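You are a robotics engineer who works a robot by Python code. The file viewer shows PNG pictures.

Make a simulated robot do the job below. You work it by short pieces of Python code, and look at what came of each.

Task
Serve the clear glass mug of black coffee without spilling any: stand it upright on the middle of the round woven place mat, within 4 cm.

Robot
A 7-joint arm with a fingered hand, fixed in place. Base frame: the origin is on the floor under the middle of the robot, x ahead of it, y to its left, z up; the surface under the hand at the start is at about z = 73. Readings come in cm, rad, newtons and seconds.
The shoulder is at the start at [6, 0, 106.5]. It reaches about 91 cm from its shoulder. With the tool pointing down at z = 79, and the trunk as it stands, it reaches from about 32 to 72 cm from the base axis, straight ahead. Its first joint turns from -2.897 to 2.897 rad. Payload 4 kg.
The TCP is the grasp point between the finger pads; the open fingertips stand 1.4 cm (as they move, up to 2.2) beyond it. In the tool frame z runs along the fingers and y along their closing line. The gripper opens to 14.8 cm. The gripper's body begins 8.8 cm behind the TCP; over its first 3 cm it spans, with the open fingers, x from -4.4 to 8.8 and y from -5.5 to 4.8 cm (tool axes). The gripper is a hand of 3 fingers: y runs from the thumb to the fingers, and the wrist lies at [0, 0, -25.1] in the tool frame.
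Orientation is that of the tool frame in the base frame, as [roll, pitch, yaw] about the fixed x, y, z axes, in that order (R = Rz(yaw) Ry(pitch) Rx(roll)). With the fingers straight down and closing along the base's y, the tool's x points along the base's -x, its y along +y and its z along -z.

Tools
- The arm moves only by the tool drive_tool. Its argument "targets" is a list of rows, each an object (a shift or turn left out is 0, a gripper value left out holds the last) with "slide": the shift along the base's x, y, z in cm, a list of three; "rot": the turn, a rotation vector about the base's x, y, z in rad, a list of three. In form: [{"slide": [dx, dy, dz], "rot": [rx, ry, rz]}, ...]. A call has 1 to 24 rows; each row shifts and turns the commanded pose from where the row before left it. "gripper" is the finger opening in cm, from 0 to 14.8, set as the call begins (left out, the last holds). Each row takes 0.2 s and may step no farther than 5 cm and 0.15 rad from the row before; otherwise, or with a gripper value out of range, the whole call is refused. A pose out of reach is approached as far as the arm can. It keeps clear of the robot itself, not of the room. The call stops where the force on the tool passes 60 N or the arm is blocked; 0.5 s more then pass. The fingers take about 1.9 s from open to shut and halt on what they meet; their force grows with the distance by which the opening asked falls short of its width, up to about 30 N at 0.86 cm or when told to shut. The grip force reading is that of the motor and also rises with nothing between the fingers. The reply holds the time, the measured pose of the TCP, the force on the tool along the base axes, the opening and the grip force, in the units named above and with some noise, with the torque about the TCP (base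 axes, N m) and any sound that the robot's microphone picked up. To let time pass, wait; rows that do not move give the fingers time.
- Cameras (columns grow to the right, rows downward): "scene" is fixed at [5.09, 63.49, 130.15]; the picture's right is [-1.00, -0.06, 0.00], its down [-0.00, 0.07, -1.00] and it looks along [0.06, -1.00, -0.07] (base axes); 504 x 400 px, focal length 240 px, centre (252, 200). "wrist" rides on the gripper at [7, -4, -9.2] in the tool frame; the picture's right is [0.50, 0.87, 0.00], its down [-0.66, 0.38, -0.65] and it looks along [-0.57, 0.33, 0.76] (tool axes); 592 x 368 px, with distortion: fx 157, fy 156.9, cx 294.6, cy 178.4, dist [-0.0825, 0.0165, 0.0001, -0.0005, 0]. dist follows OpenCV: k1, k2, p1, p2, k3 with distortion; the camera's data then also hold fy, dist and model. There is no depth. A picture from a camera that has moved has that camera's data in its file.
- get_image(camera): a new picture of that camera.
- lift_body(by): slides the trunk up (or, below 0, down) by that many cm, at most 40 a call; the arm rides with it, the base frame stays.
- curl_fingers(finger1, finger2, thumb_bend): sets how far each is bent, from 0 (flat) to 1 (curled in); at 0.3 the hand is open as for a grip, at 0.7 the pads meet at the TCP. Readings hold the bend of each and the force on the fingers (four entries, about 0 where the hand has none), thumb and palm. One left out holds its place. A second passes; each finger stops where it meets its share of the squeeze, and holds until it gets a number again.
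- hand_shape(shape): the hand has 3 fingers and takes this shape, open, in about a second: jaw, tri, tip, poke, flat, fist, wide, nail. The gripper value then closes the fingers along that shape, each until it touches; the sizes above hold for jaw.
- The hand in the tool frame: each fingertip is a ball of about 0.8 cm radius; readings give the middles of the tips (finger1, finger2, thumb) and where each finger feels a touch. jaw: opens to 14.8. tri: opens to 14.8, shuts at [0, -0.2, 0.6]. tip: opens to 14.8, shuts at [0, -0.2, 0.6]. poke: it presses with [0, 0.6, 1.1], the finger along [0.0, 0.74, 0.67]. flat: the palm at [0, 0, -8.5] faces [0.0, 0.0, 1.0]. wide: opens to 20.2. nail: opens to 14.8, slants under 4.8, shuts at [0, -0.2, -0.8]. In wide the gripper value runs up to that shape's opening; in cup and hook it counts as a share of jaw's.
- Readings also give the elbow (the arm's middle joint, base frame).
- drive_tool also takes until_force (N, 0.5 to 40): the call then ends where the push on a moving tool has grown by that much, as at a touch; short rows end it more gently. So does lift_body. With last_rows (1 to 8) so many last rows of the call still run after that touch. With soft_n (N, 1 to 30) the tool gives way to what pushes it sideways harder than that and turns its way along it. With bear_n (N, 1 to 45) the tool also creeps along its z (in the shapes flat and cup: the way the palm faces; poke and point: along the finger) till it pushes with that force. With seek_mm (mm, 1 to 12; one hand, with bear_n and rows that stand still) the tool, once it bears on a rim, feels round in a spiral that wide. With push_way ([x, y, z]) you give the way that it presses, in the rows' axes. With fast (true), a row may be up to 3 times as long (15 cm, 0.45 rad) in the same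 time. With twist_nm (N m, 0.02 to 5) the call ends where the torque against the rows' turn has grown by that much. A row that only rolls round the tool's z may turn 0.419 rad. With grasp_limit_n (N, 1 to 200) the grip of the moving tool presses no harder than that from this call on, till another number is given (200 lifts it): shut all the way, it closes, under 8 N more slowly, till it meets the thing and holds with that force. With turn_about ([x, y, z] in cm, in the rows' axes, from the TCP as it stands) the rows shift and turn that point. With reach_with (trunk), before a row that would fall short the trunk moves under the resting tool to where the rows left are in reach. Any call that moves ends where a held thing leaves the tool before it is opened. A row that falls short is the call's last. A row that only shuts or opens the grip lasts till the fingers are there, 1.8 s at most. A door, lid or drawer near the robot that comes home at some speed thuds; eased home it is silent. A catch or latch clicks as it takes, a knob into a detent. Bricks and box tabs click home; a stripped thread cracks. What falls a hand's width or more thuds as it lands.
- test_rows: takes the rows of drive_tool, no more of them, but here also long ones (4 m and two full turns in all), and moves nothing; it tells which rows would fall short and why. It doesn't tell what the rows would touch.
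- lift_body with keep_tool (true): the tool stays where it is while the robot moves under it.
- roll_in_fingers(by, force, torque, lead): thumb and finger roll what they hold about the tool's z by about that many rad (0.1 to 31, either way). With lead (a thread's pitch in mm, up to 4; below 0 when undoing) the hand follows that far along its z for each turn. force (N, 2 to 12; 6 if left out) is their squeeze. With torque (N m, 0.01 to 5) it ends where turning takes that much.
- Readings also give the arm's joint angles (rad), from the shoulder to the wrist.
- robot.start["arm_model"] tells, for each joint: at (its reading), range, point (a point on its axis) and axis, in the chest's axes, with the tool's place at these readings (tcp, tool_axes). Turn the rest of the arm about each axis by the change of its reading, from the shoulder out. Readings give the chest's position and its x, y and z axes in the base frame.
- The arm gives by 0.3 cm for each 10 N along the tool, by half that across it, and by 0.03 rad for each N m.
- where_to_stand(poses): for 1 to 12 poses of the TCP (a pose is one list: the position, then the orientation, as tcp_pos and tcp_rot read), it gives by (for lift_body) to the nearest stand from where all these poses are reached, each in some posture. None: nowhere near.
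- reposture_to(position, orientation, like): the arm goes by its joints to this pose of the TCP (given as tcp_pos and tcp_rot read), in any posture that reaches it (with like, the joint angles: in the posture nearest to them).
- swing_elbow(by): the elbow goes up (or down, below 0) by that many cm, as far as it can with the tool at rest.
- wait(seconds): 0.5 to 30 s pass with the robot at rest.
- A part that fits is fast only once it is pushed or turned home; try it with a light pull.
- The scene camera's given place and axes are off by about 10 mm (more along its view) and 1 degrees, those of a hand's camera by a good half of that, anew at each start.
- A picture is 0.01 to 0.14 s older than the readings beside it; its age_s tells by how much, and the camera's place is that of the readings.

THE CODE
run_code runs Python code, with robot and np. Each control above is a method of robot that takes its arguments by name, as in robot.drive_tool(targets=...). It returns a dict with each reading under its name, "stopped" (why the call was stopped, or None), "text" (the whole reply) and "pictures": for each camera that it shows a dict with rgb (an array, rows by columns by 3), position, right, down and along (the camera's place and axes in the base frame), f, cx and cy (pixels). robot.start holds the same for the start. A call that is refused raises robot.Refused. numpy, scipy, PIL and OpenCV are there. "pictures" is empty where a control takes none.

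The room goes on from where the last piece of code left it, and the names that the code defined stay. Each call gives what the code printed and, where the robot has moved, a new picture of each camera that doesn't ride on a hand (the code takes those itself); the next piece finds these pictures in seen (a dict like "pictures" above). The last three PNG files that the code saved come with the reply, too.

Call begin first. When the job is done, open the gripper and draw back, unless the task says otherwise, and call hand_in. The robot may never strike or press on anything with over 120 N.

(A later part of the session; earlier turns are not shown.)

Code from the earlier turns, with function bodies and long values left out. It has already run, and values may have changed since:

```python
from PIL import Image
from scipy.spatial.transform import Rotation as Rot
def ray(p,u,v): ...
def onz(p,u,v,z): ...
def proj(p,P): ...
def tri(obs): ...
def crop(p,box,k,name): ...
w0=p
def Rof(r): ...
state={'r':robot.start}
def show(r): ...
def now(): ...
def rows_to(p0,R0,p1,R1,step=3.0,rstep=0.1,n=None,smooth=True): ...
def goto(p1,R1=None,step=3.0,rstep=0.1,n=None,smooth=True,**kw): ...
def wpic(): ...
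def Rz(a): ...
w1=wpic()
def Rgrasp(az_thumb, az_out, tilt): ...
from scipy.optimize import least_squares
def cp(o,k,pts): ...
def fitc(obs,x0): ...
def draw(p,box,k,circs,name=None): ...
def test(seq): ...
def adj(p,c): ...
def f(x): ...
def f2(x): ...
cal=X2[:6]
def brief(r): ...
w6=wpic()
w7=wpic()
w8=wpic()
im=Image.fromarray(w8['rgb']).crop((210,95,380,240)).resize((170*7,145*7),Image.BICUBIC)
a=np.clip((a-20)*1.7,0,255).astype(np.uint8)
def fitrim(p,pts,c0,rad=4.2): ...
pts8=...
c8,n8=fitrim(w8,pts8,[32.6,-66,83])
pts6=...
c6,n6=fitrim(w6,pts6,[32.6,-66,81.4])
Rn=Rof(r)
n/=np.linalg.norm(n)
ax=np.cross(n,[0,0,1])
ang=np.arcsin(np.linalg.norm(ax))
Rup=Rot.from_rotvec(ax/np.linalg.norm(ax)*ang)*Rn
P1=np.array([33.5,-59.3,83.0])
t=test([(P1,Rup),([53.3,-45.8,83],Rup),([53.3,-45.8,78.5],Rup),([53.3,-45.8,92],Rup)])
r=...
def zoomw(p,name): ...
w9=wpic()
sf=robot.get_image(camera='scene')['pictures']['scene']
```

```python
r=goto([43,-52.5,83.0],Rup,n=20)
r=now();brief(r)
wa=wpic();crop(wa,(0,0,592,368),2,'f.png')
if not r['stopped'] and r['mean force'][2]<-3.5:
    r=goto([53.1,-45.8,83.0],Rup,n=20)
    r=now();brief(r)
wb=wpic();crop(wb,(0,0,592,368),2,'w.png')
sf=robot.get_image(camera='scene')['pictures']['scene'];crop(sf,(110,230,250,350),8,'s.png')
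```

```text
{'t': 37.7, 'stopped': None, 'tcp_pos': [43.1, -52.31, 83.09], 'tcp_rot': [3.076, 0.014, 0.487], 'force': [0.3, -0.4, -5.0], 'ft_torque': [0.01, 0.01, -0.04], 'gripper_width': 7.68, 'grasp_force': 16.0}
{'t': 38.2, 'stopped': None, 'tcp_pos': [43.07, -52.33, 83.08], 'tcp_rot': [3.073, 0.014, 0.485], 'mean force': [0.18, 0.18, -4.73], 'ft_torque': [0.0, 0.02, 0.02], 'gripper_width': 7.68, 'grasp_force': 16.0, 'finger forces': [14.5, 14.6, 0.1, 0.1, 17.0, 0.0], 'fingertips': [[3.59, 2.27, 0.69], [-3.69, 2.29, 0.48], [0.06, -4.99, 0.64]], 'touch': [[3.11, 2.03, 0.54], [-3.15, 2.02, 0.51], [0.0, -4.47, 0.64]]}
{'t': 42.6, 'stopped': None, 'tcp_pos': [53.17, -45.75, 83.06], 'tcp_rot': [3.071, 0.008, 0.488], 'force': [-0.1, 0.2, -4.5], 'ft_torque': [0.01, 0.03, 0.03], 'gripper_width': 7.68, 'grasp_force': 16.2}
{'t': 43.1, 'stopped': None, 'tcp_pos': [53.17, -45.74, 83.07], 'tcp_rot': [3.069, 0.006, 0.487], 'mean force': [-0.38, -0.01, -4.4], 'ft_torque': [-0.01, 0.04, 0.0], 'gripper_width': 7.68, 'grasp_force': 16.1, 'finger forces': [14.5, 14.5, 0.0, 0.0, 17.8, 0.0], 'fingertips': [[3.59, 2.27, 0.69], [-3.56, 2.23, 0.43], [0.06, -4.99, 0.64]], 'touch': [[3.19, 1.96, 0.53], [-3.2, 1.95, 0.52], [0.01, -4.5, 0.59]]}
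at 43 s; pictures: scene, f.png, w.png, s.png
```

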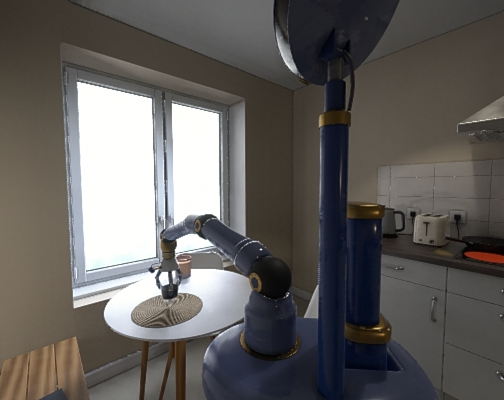

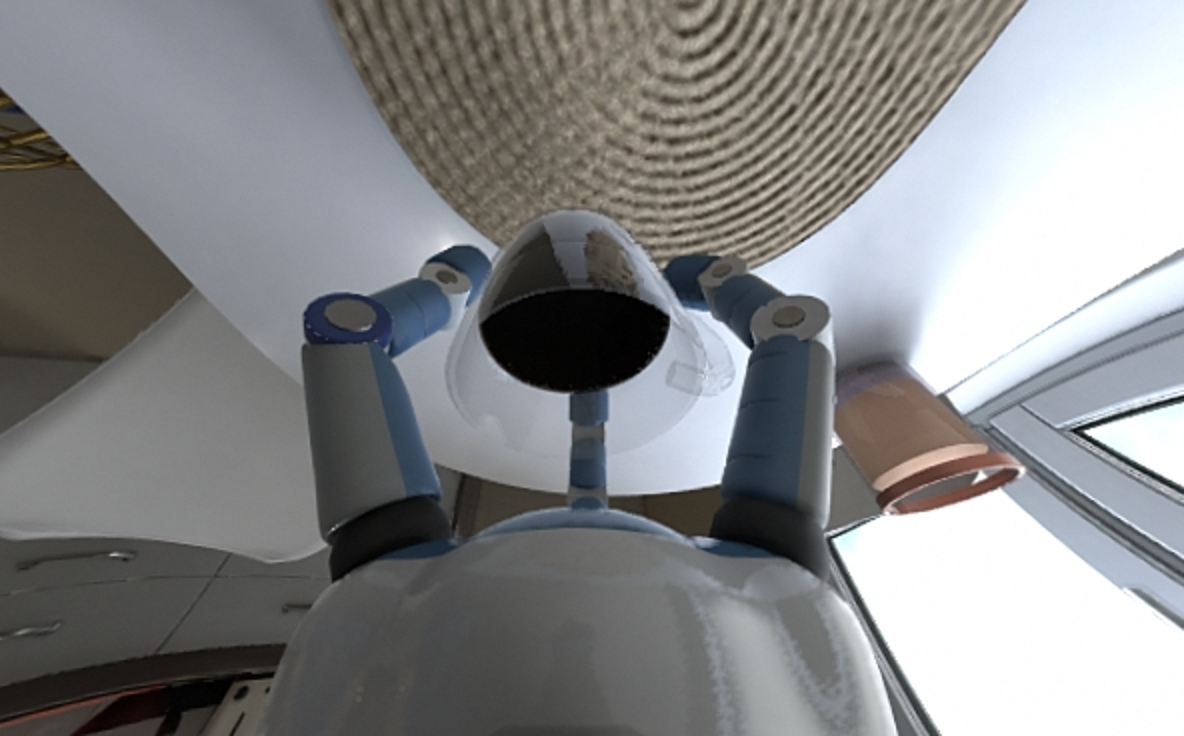

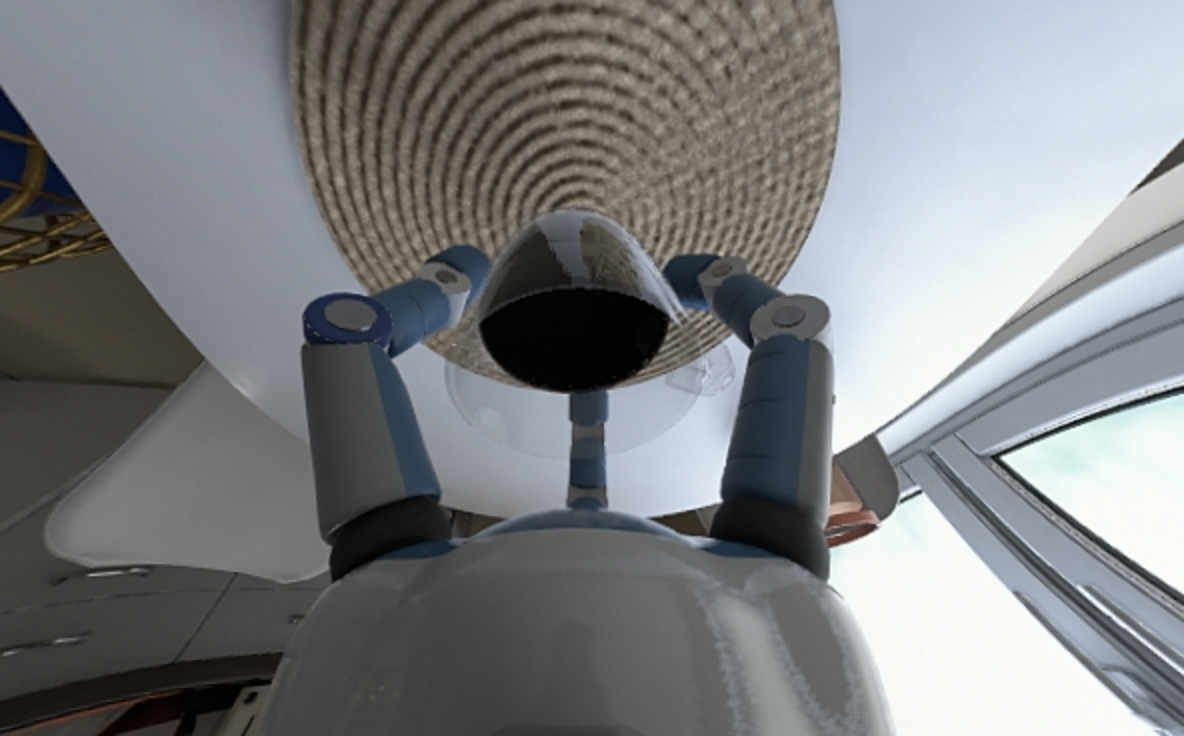

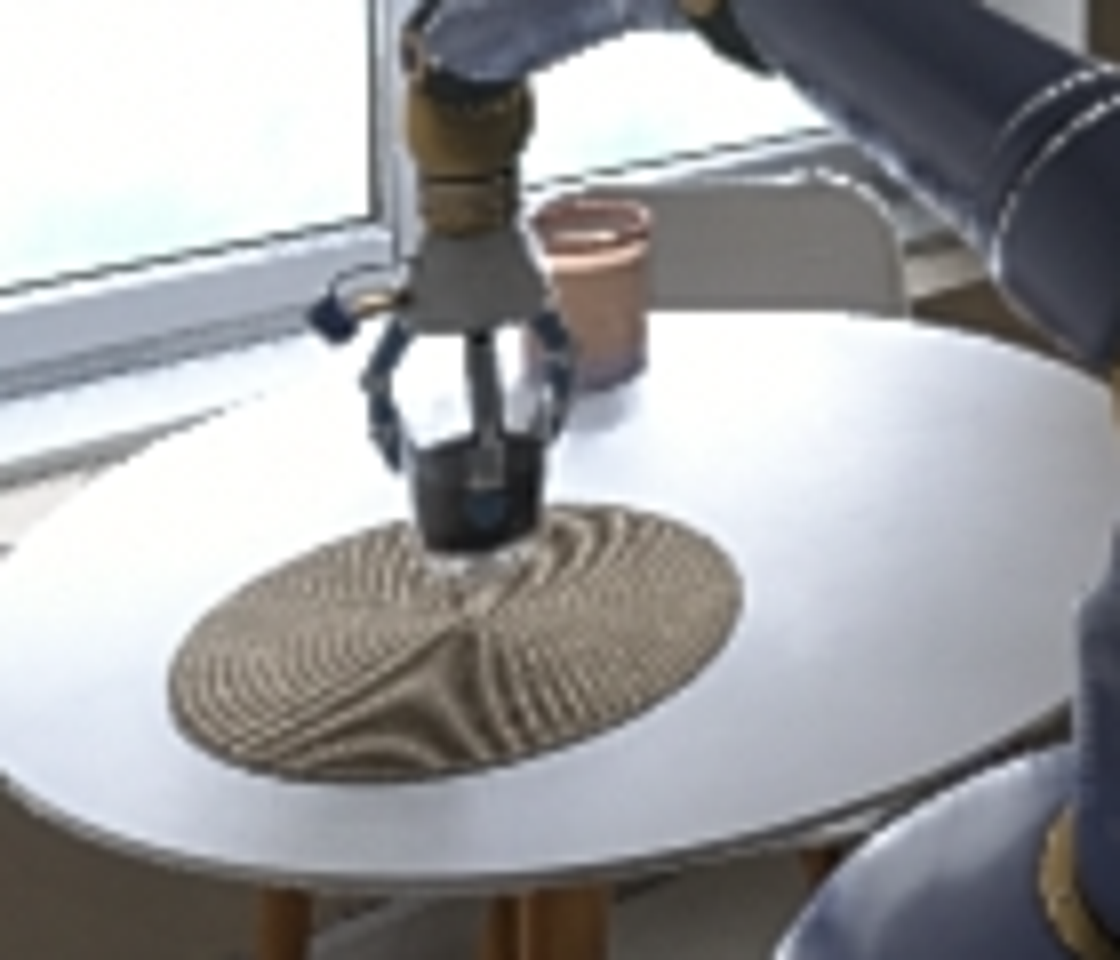

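```python
def h2(pts): return [(x/2-.5,y/2-.5) for x,y in pts]
obs=[(adj(wa,cal),h2([(330,5),(370,100),(430,190),(490,240),(780,255),(860,200),(940,110),(1020,5)])),
(adj(wb,cal),h2([(292,10),(291,90),(310,200),(360,285),(440,352),(830,10),(840,90),(825,190),(785,275),(690,360)])),
(adj(w1,cal),cp((310,80),7,[(90,560),(150,370),(300,200),(480,95),(660,62),(850,120),(955,300),(915,480),(150,730),(350,815)]))]
xm=fitc(obs,[53,-46,73.3,16])
print(onz(adj(wa,cal),686/2-.5,2/2,xm[2]), tri([(adj(wa,cal),342.5,1),(adj(w0,cal),246,186),(adj(w1,cal),380.6,156.5)]))
cb,nb=fitrim(wb,pts8,[53,-46,85.6])
```

```text
[ 53.88 -45.2   72.32  16.09] 0.15
[ 53.53405674 -45.46947447  72.32304966] [ 53.35564118 -45.64199885  73.1075769 ]
rim centre [ 52.98 -45.36  85.75] axis [-0.014  0.01   1.   ] tilt 1.0 az 145.0 res 0.032
at 43 s; pictures: none, as the robot has not moved
```

```python
r=goto([53.6,-45.7,80.6],Rup,n=10)
r=now();brief(r)
r=robot.drive_tool(targets=[{'slide':[0,0,-0.12]}]*22,until_force=3);state['r']=r;show(r)
r=now();brief(r)
wc=wpic();zoomw(wc,'w.png')
```

```text
{'t': 45.4, 'stopped': None, 'tcp_pos': [53.66, -45.67, 80.61], 'tcp_rot': [3.07, 0.004, 0.495], 'force': [0.5, -0.9, -4.4], 'ft_torque': [-0.01, -0.02, 0.03], 'gripper_width': 7.68, 'grasp_force': 16.6}
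{'t': 45.9, 'stopped': None, 'tcp_pos': [53.64, -45.67, 80.6], 'tcp_rot': [3.072, 0.004, 0.495], 'mean force': [-0.03, -0.05, -4.66], 'ft_torque': [-0.04, -0.01, 0.02], 'gripper_width': 7.68, 'grasp_force': 16.1, 'finger forces': [14.6, 14.5, 0.1, 0.0, 17.9, 0.0], 'fingertips': [[3.59, 2.27, 0.69], [-3.56, 2.23, 0.43], [0.06, -4.99, 0.64]], 'touch': [[3.2, 2.03, 0.51], [-3.22, 1.95, 0.53], [-0.01, -4.45, 0.59]]}
{'t': 49.0, 'stopped': "stopped in row 13: the force on the tool changed by as much as was asked; the commanded pose now lies on the row's line, as far along as the tool got", 'tcp_pos': [53.58, -45.85, 79.44], 'tcp_rot': [3.073, 0.005, 0.495], 'force': [0.0, -0.5, -4.0], 'ft_torque': [0.04, 0.03, -0.04], 'gripper_width': 7.68, 'grasp_force': 15.9}
{'t': 49.5, 'stopped': None, 'tcp_pos': [53.58, -45.86, 79.44], 'tcp_rot': [3.073, 0.005, 0.495], 'mean force': [0.0, 0.31, -3.54], 'ft_torque': [0.06, 0.01, 0.0], 'gripper_width': 7.68, 'grasp_force': 15.7, 'finger forces': [14.5, 14.6, 0.1, 0.1, 17.9, 0.1], 'fingertips': [[3.59, 2.27, 0.69], [-3.56, 2.23, 0.43], [0.06, -4.99, 0.64]], 'touch': [[3.23, 2.02, 0.48], [-3.22, 1.93, 0.54], [-0.05, -4.44, 0.59]]}
at 49 s; pictures: scene, w.png
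```

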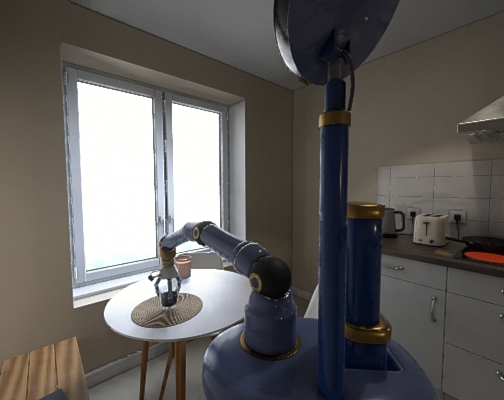

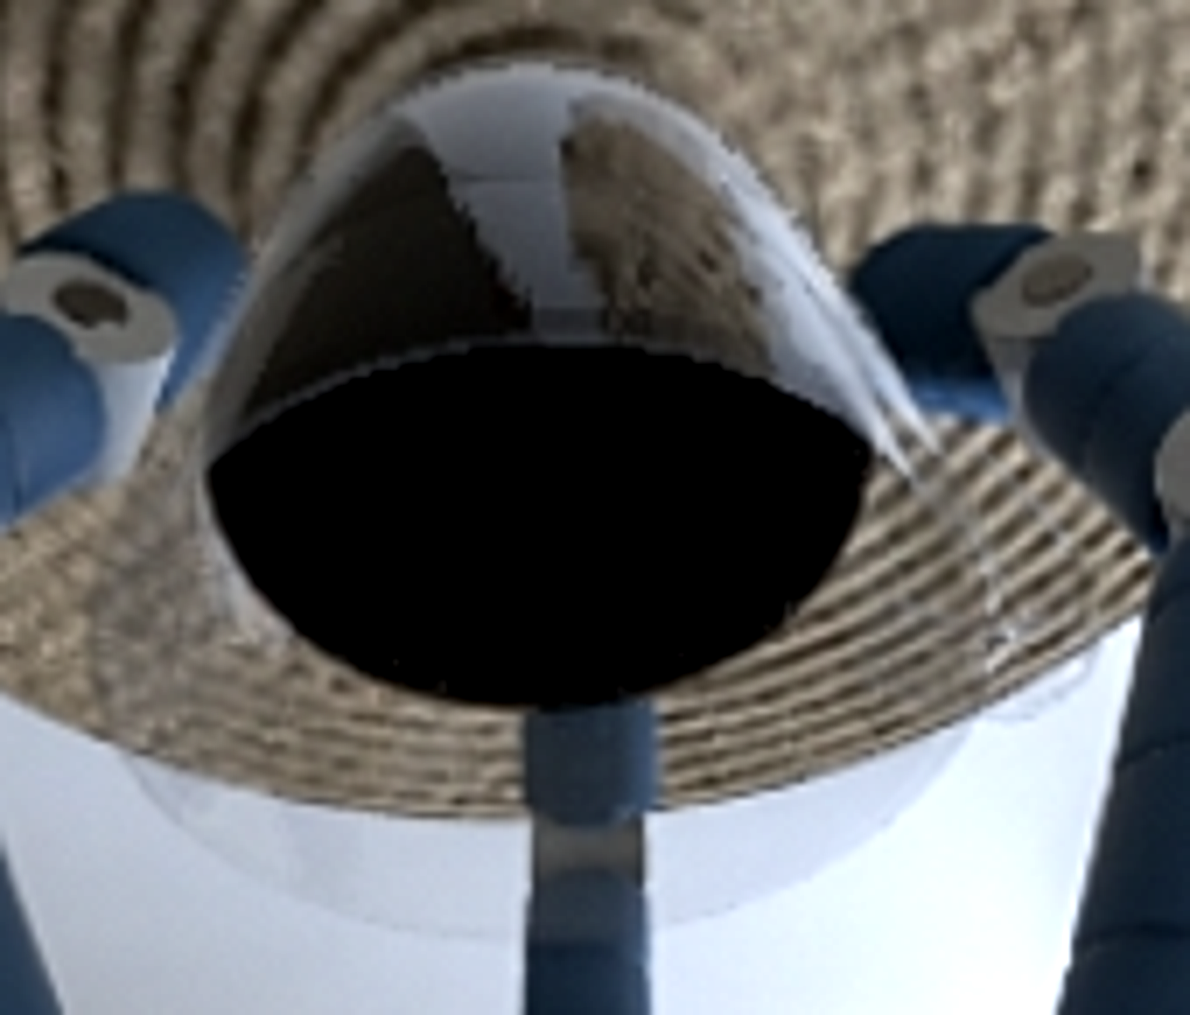

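```python
for i in range(5):
    r=robot.drive_tool(targets=[{'slide':[0,0,-0.04]}]*2)
    r=now();print(r['tcp_pos'],r['mean force'],r['ft_torque'])
    if r['mean force'][2]>-0.7: break
```

```text
[53.57, -45.8, 79.44] [-0.14, -1.01, -2.17] [0.02, 0.01, 0.01]
[53.57, -45.82, 79.41] [-0.29, -0.58, -0.24] [0.08, -0.05, 0.0]
at 51 s; pictures: scene
```

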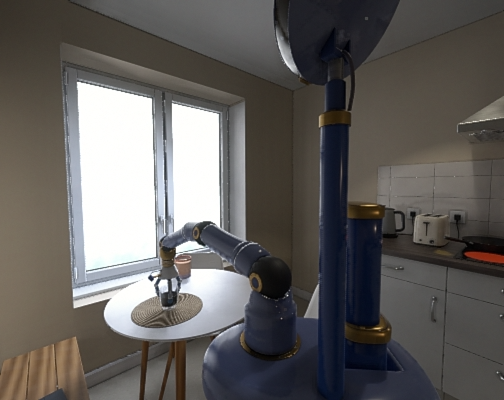

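```python
r=robot.drive_tool(targets=[{}]*3,gripper=0,grasp_limit_n=4);show(r)
r=robot.drive_tool(targets=[{}]*3,gripper=9.2);show(r)
r=robot.drive_tool(targets=[{}]*3,gripper=14.8)
r=now();brief(r)
wd=wpic();crop(wd,(120,50,470,330),3,'w.png')
```

```text
{'t': 52.5, 'stopped': None, 'tcp_pos': [53.56, -45.81, 79.43], 'tcp_rot': [3.074, 0.006, 0.496], 'force': [0.3, -1.4, -0.1], 'ft_torque': [0.08, 0.04, 0.01], 'gripper_width': 7.8, 'grasp_force': 5.1}
{'t': 54.9, 'stopped': None, 'tcp_pos': [53.58, -45.81, 79.46], 'tcp_rot': [3.071, 0.007, 0.497], 'force': [0.0, -0.1, -0.3], 'ft_torque': [-0.02, -0.02, -0.04], 'gripper_width': 9.31, 'grasp_force': 0.0}
{'t': 57.0, 'stopped': None, 'tcp_pos': [53.58, -45.81, 79.46], 'tcp_rot': [3.071, 0.007, 0.497], 'mean force': [0.21, 0.18, -0.09], 'ft_torque': [-0.02, 0.01, 0.03], 'gripper_width': 14.68, 'grasp_force': 0.0, 'finger forces': [0.1, 0.0, 0.1, 0.1, 0.0, 0.0], 'fingertips': [[7.13, 4.07, 0.66], [-7.15, 4.15, 0.65], [-0.03, -8.24, 0.61]], 'touch': None}
at 57 s; pictures: scene, w.png
```

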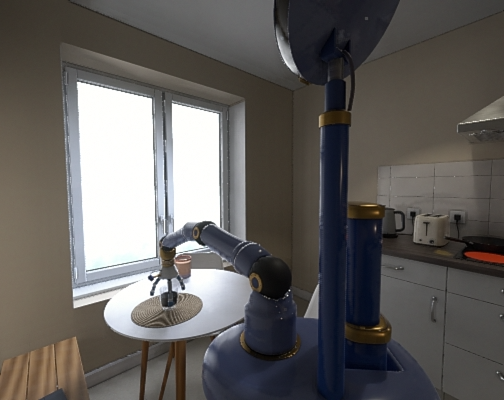

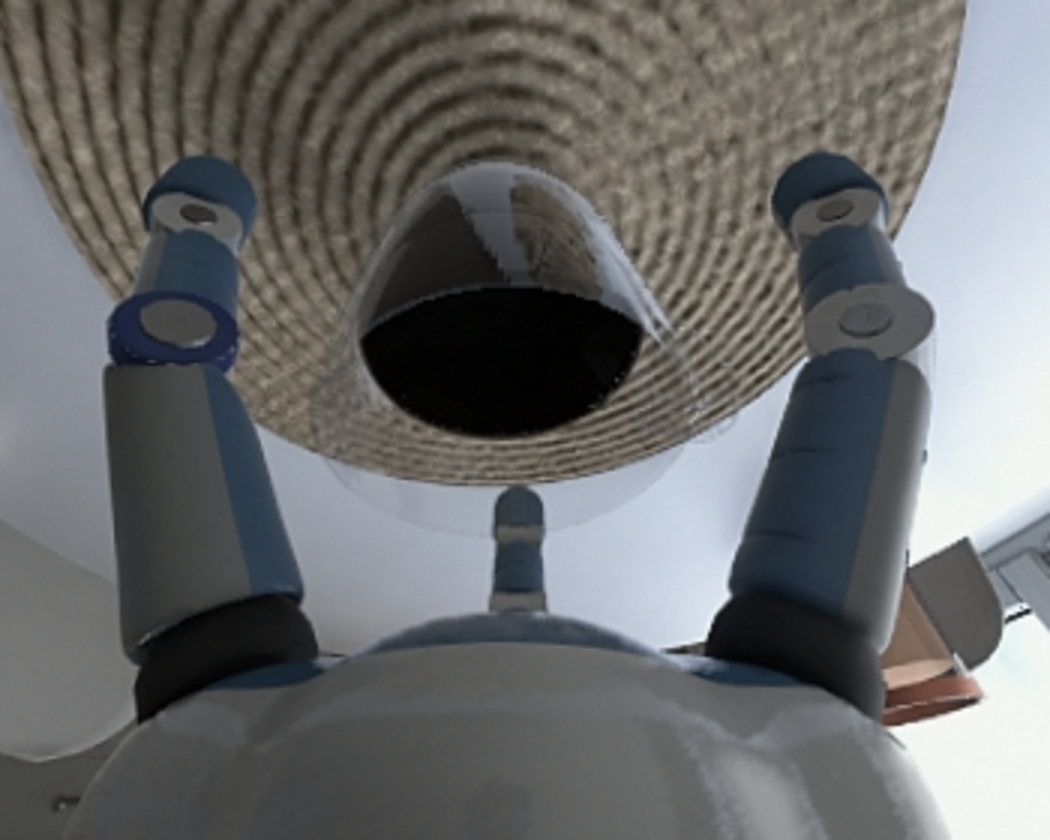

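```python
r=goto([53.5,-45.8,91],Rup,n=14)
r=goto([50,-43,98],Rup,n=10)
we=wpic();crop(we,(0,0,592,368),2,'w.png');crop(we,(200,20,420,220),5,'f.png')
r=goto([32,-43,99],Rup,n=14)
sf=robot.get_image(camera='scene')['pictures']['scene'];crop(sf,(95,230,255,350),7,'s.png')
```

```text
{'t': 60.0, 'stopped': None, 'tcp_pos': [53.36, -45.75, 90.88], 'tcp_rot': [3.071, 0.004, 0.485], 'force': [0.3, 0.3, -0.3], 'ft_torque': [-0.01, -0.01, 0.01], 'gripper_width': 14.68, 'grasp_force': 0.0}
{'t': 62.2, 'stopped': None, 'tcp_pos': [50.14, -42.99, 97.96], 'tcp_rot': [3.071, 0.004, 0.485], 'force': [0.6, 0.4, -0.3], 'ft_torque': [-0.02, 0.03, -0.04], 'gripper_width': 14.68, 'grasp_force': 0.0}
{'t': 65.3, 'stopped': None, 'tcp_pos': [31.92, -43.15, 99.18], 'tcp_rot': [3.069, 0.011, 0.487], 'force': [-0.2, -0.2, -0.4], 'ft_torque': [0.01, -0.03, 0.01], 'gripper_width': 14.68, 'grasp_force': 0.0}
at 65 s; pictures: scene, w.png, f.png, s.png
```

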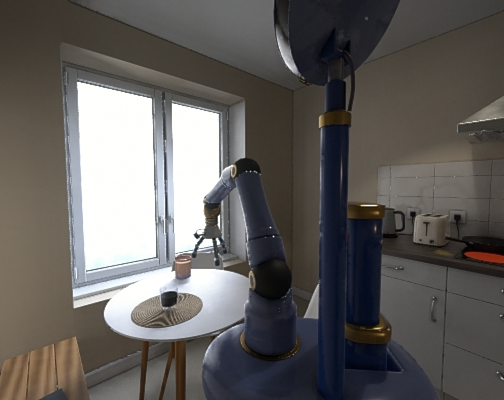

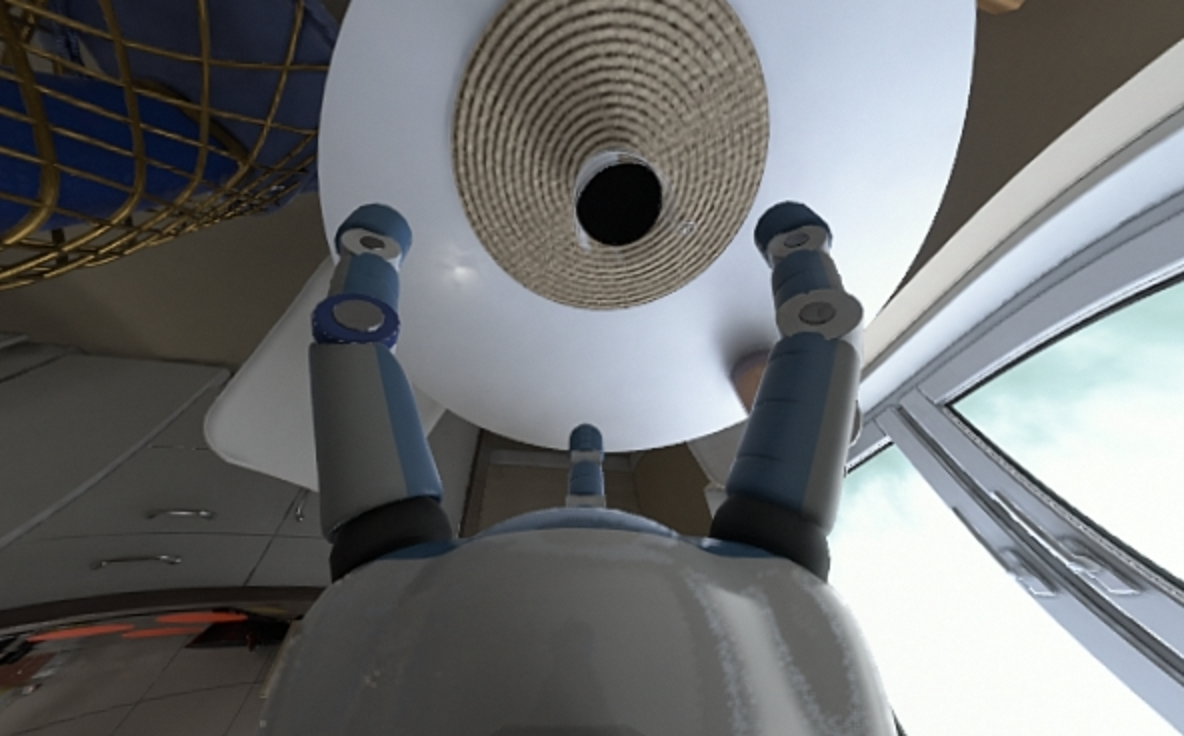

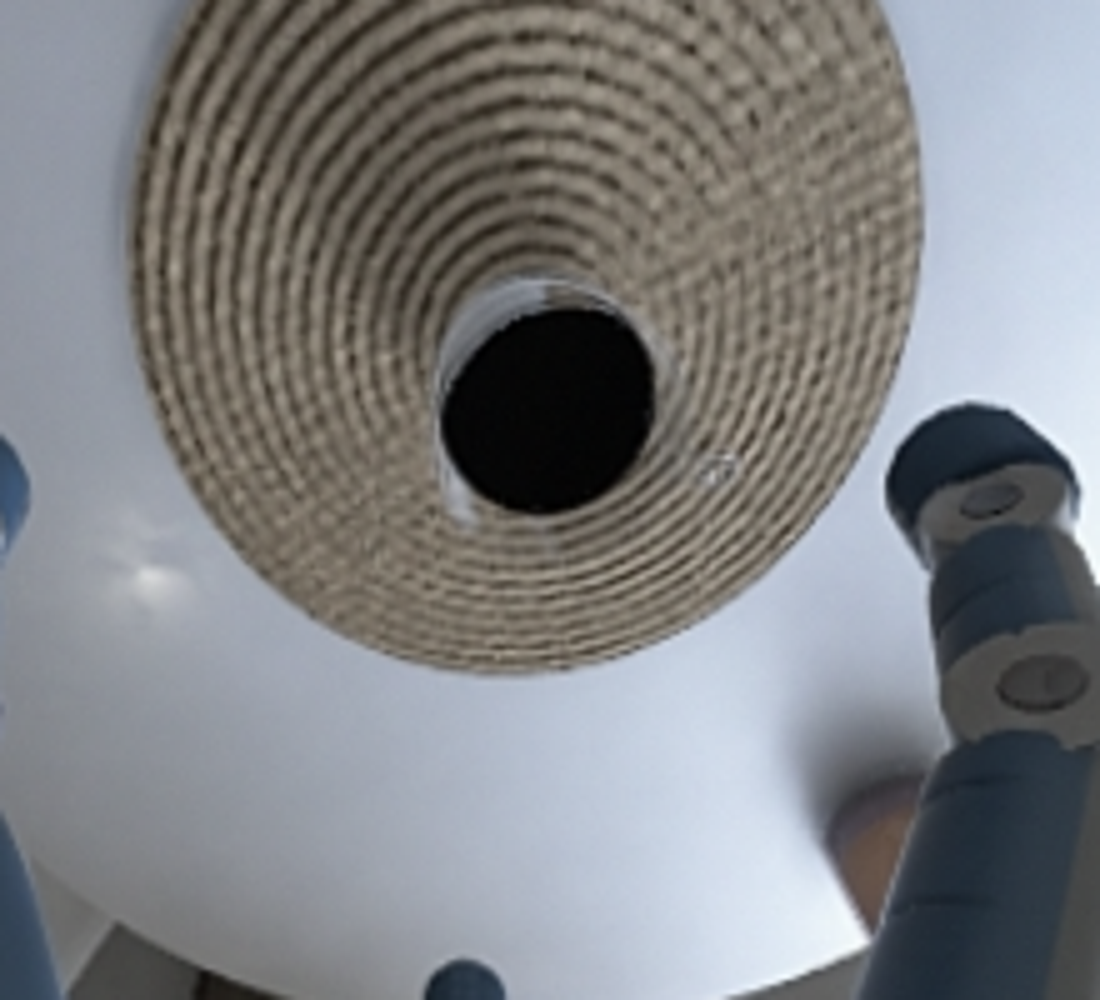

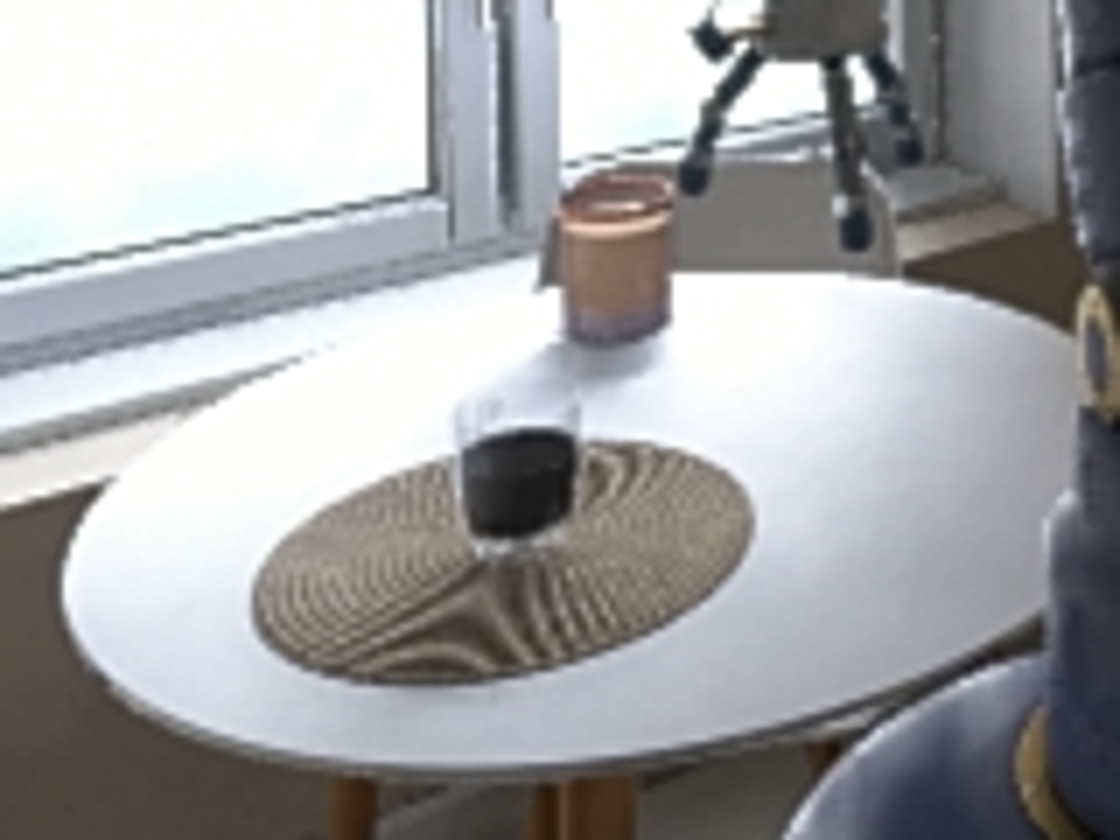

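```python
q=adj(we,cal)
def fz(pts,z):
    s=least_squares(lambda x:[np.linalg.norm(onz(q,u,v,z)[:2]-x[:2])-x[2] for u,v in pts],[53,-45,8]);return s.x.round(2)
m=fz(cp((200,20),5,[(195,5),(135,250),(180,470),(320,620),(500,674),(700,625),(850,490),(922,220),(882,5)]),73.0)
c=fz(cp((200,20),5,[(442,420),(470,485),(540,514),(610,485),(650,420),(652,370)]),78.2)
print(m,c,np.linalg.norm(m[:2]-c[:2]))
```

```text
[ 53.98 -45.02  15.76] [ 53.43 -45.35   3.84] 0.6414047084329798
at 65 s; pictures: none, as the robot has not moved
```

Request:
hand_in()

```text
Handed in.
```

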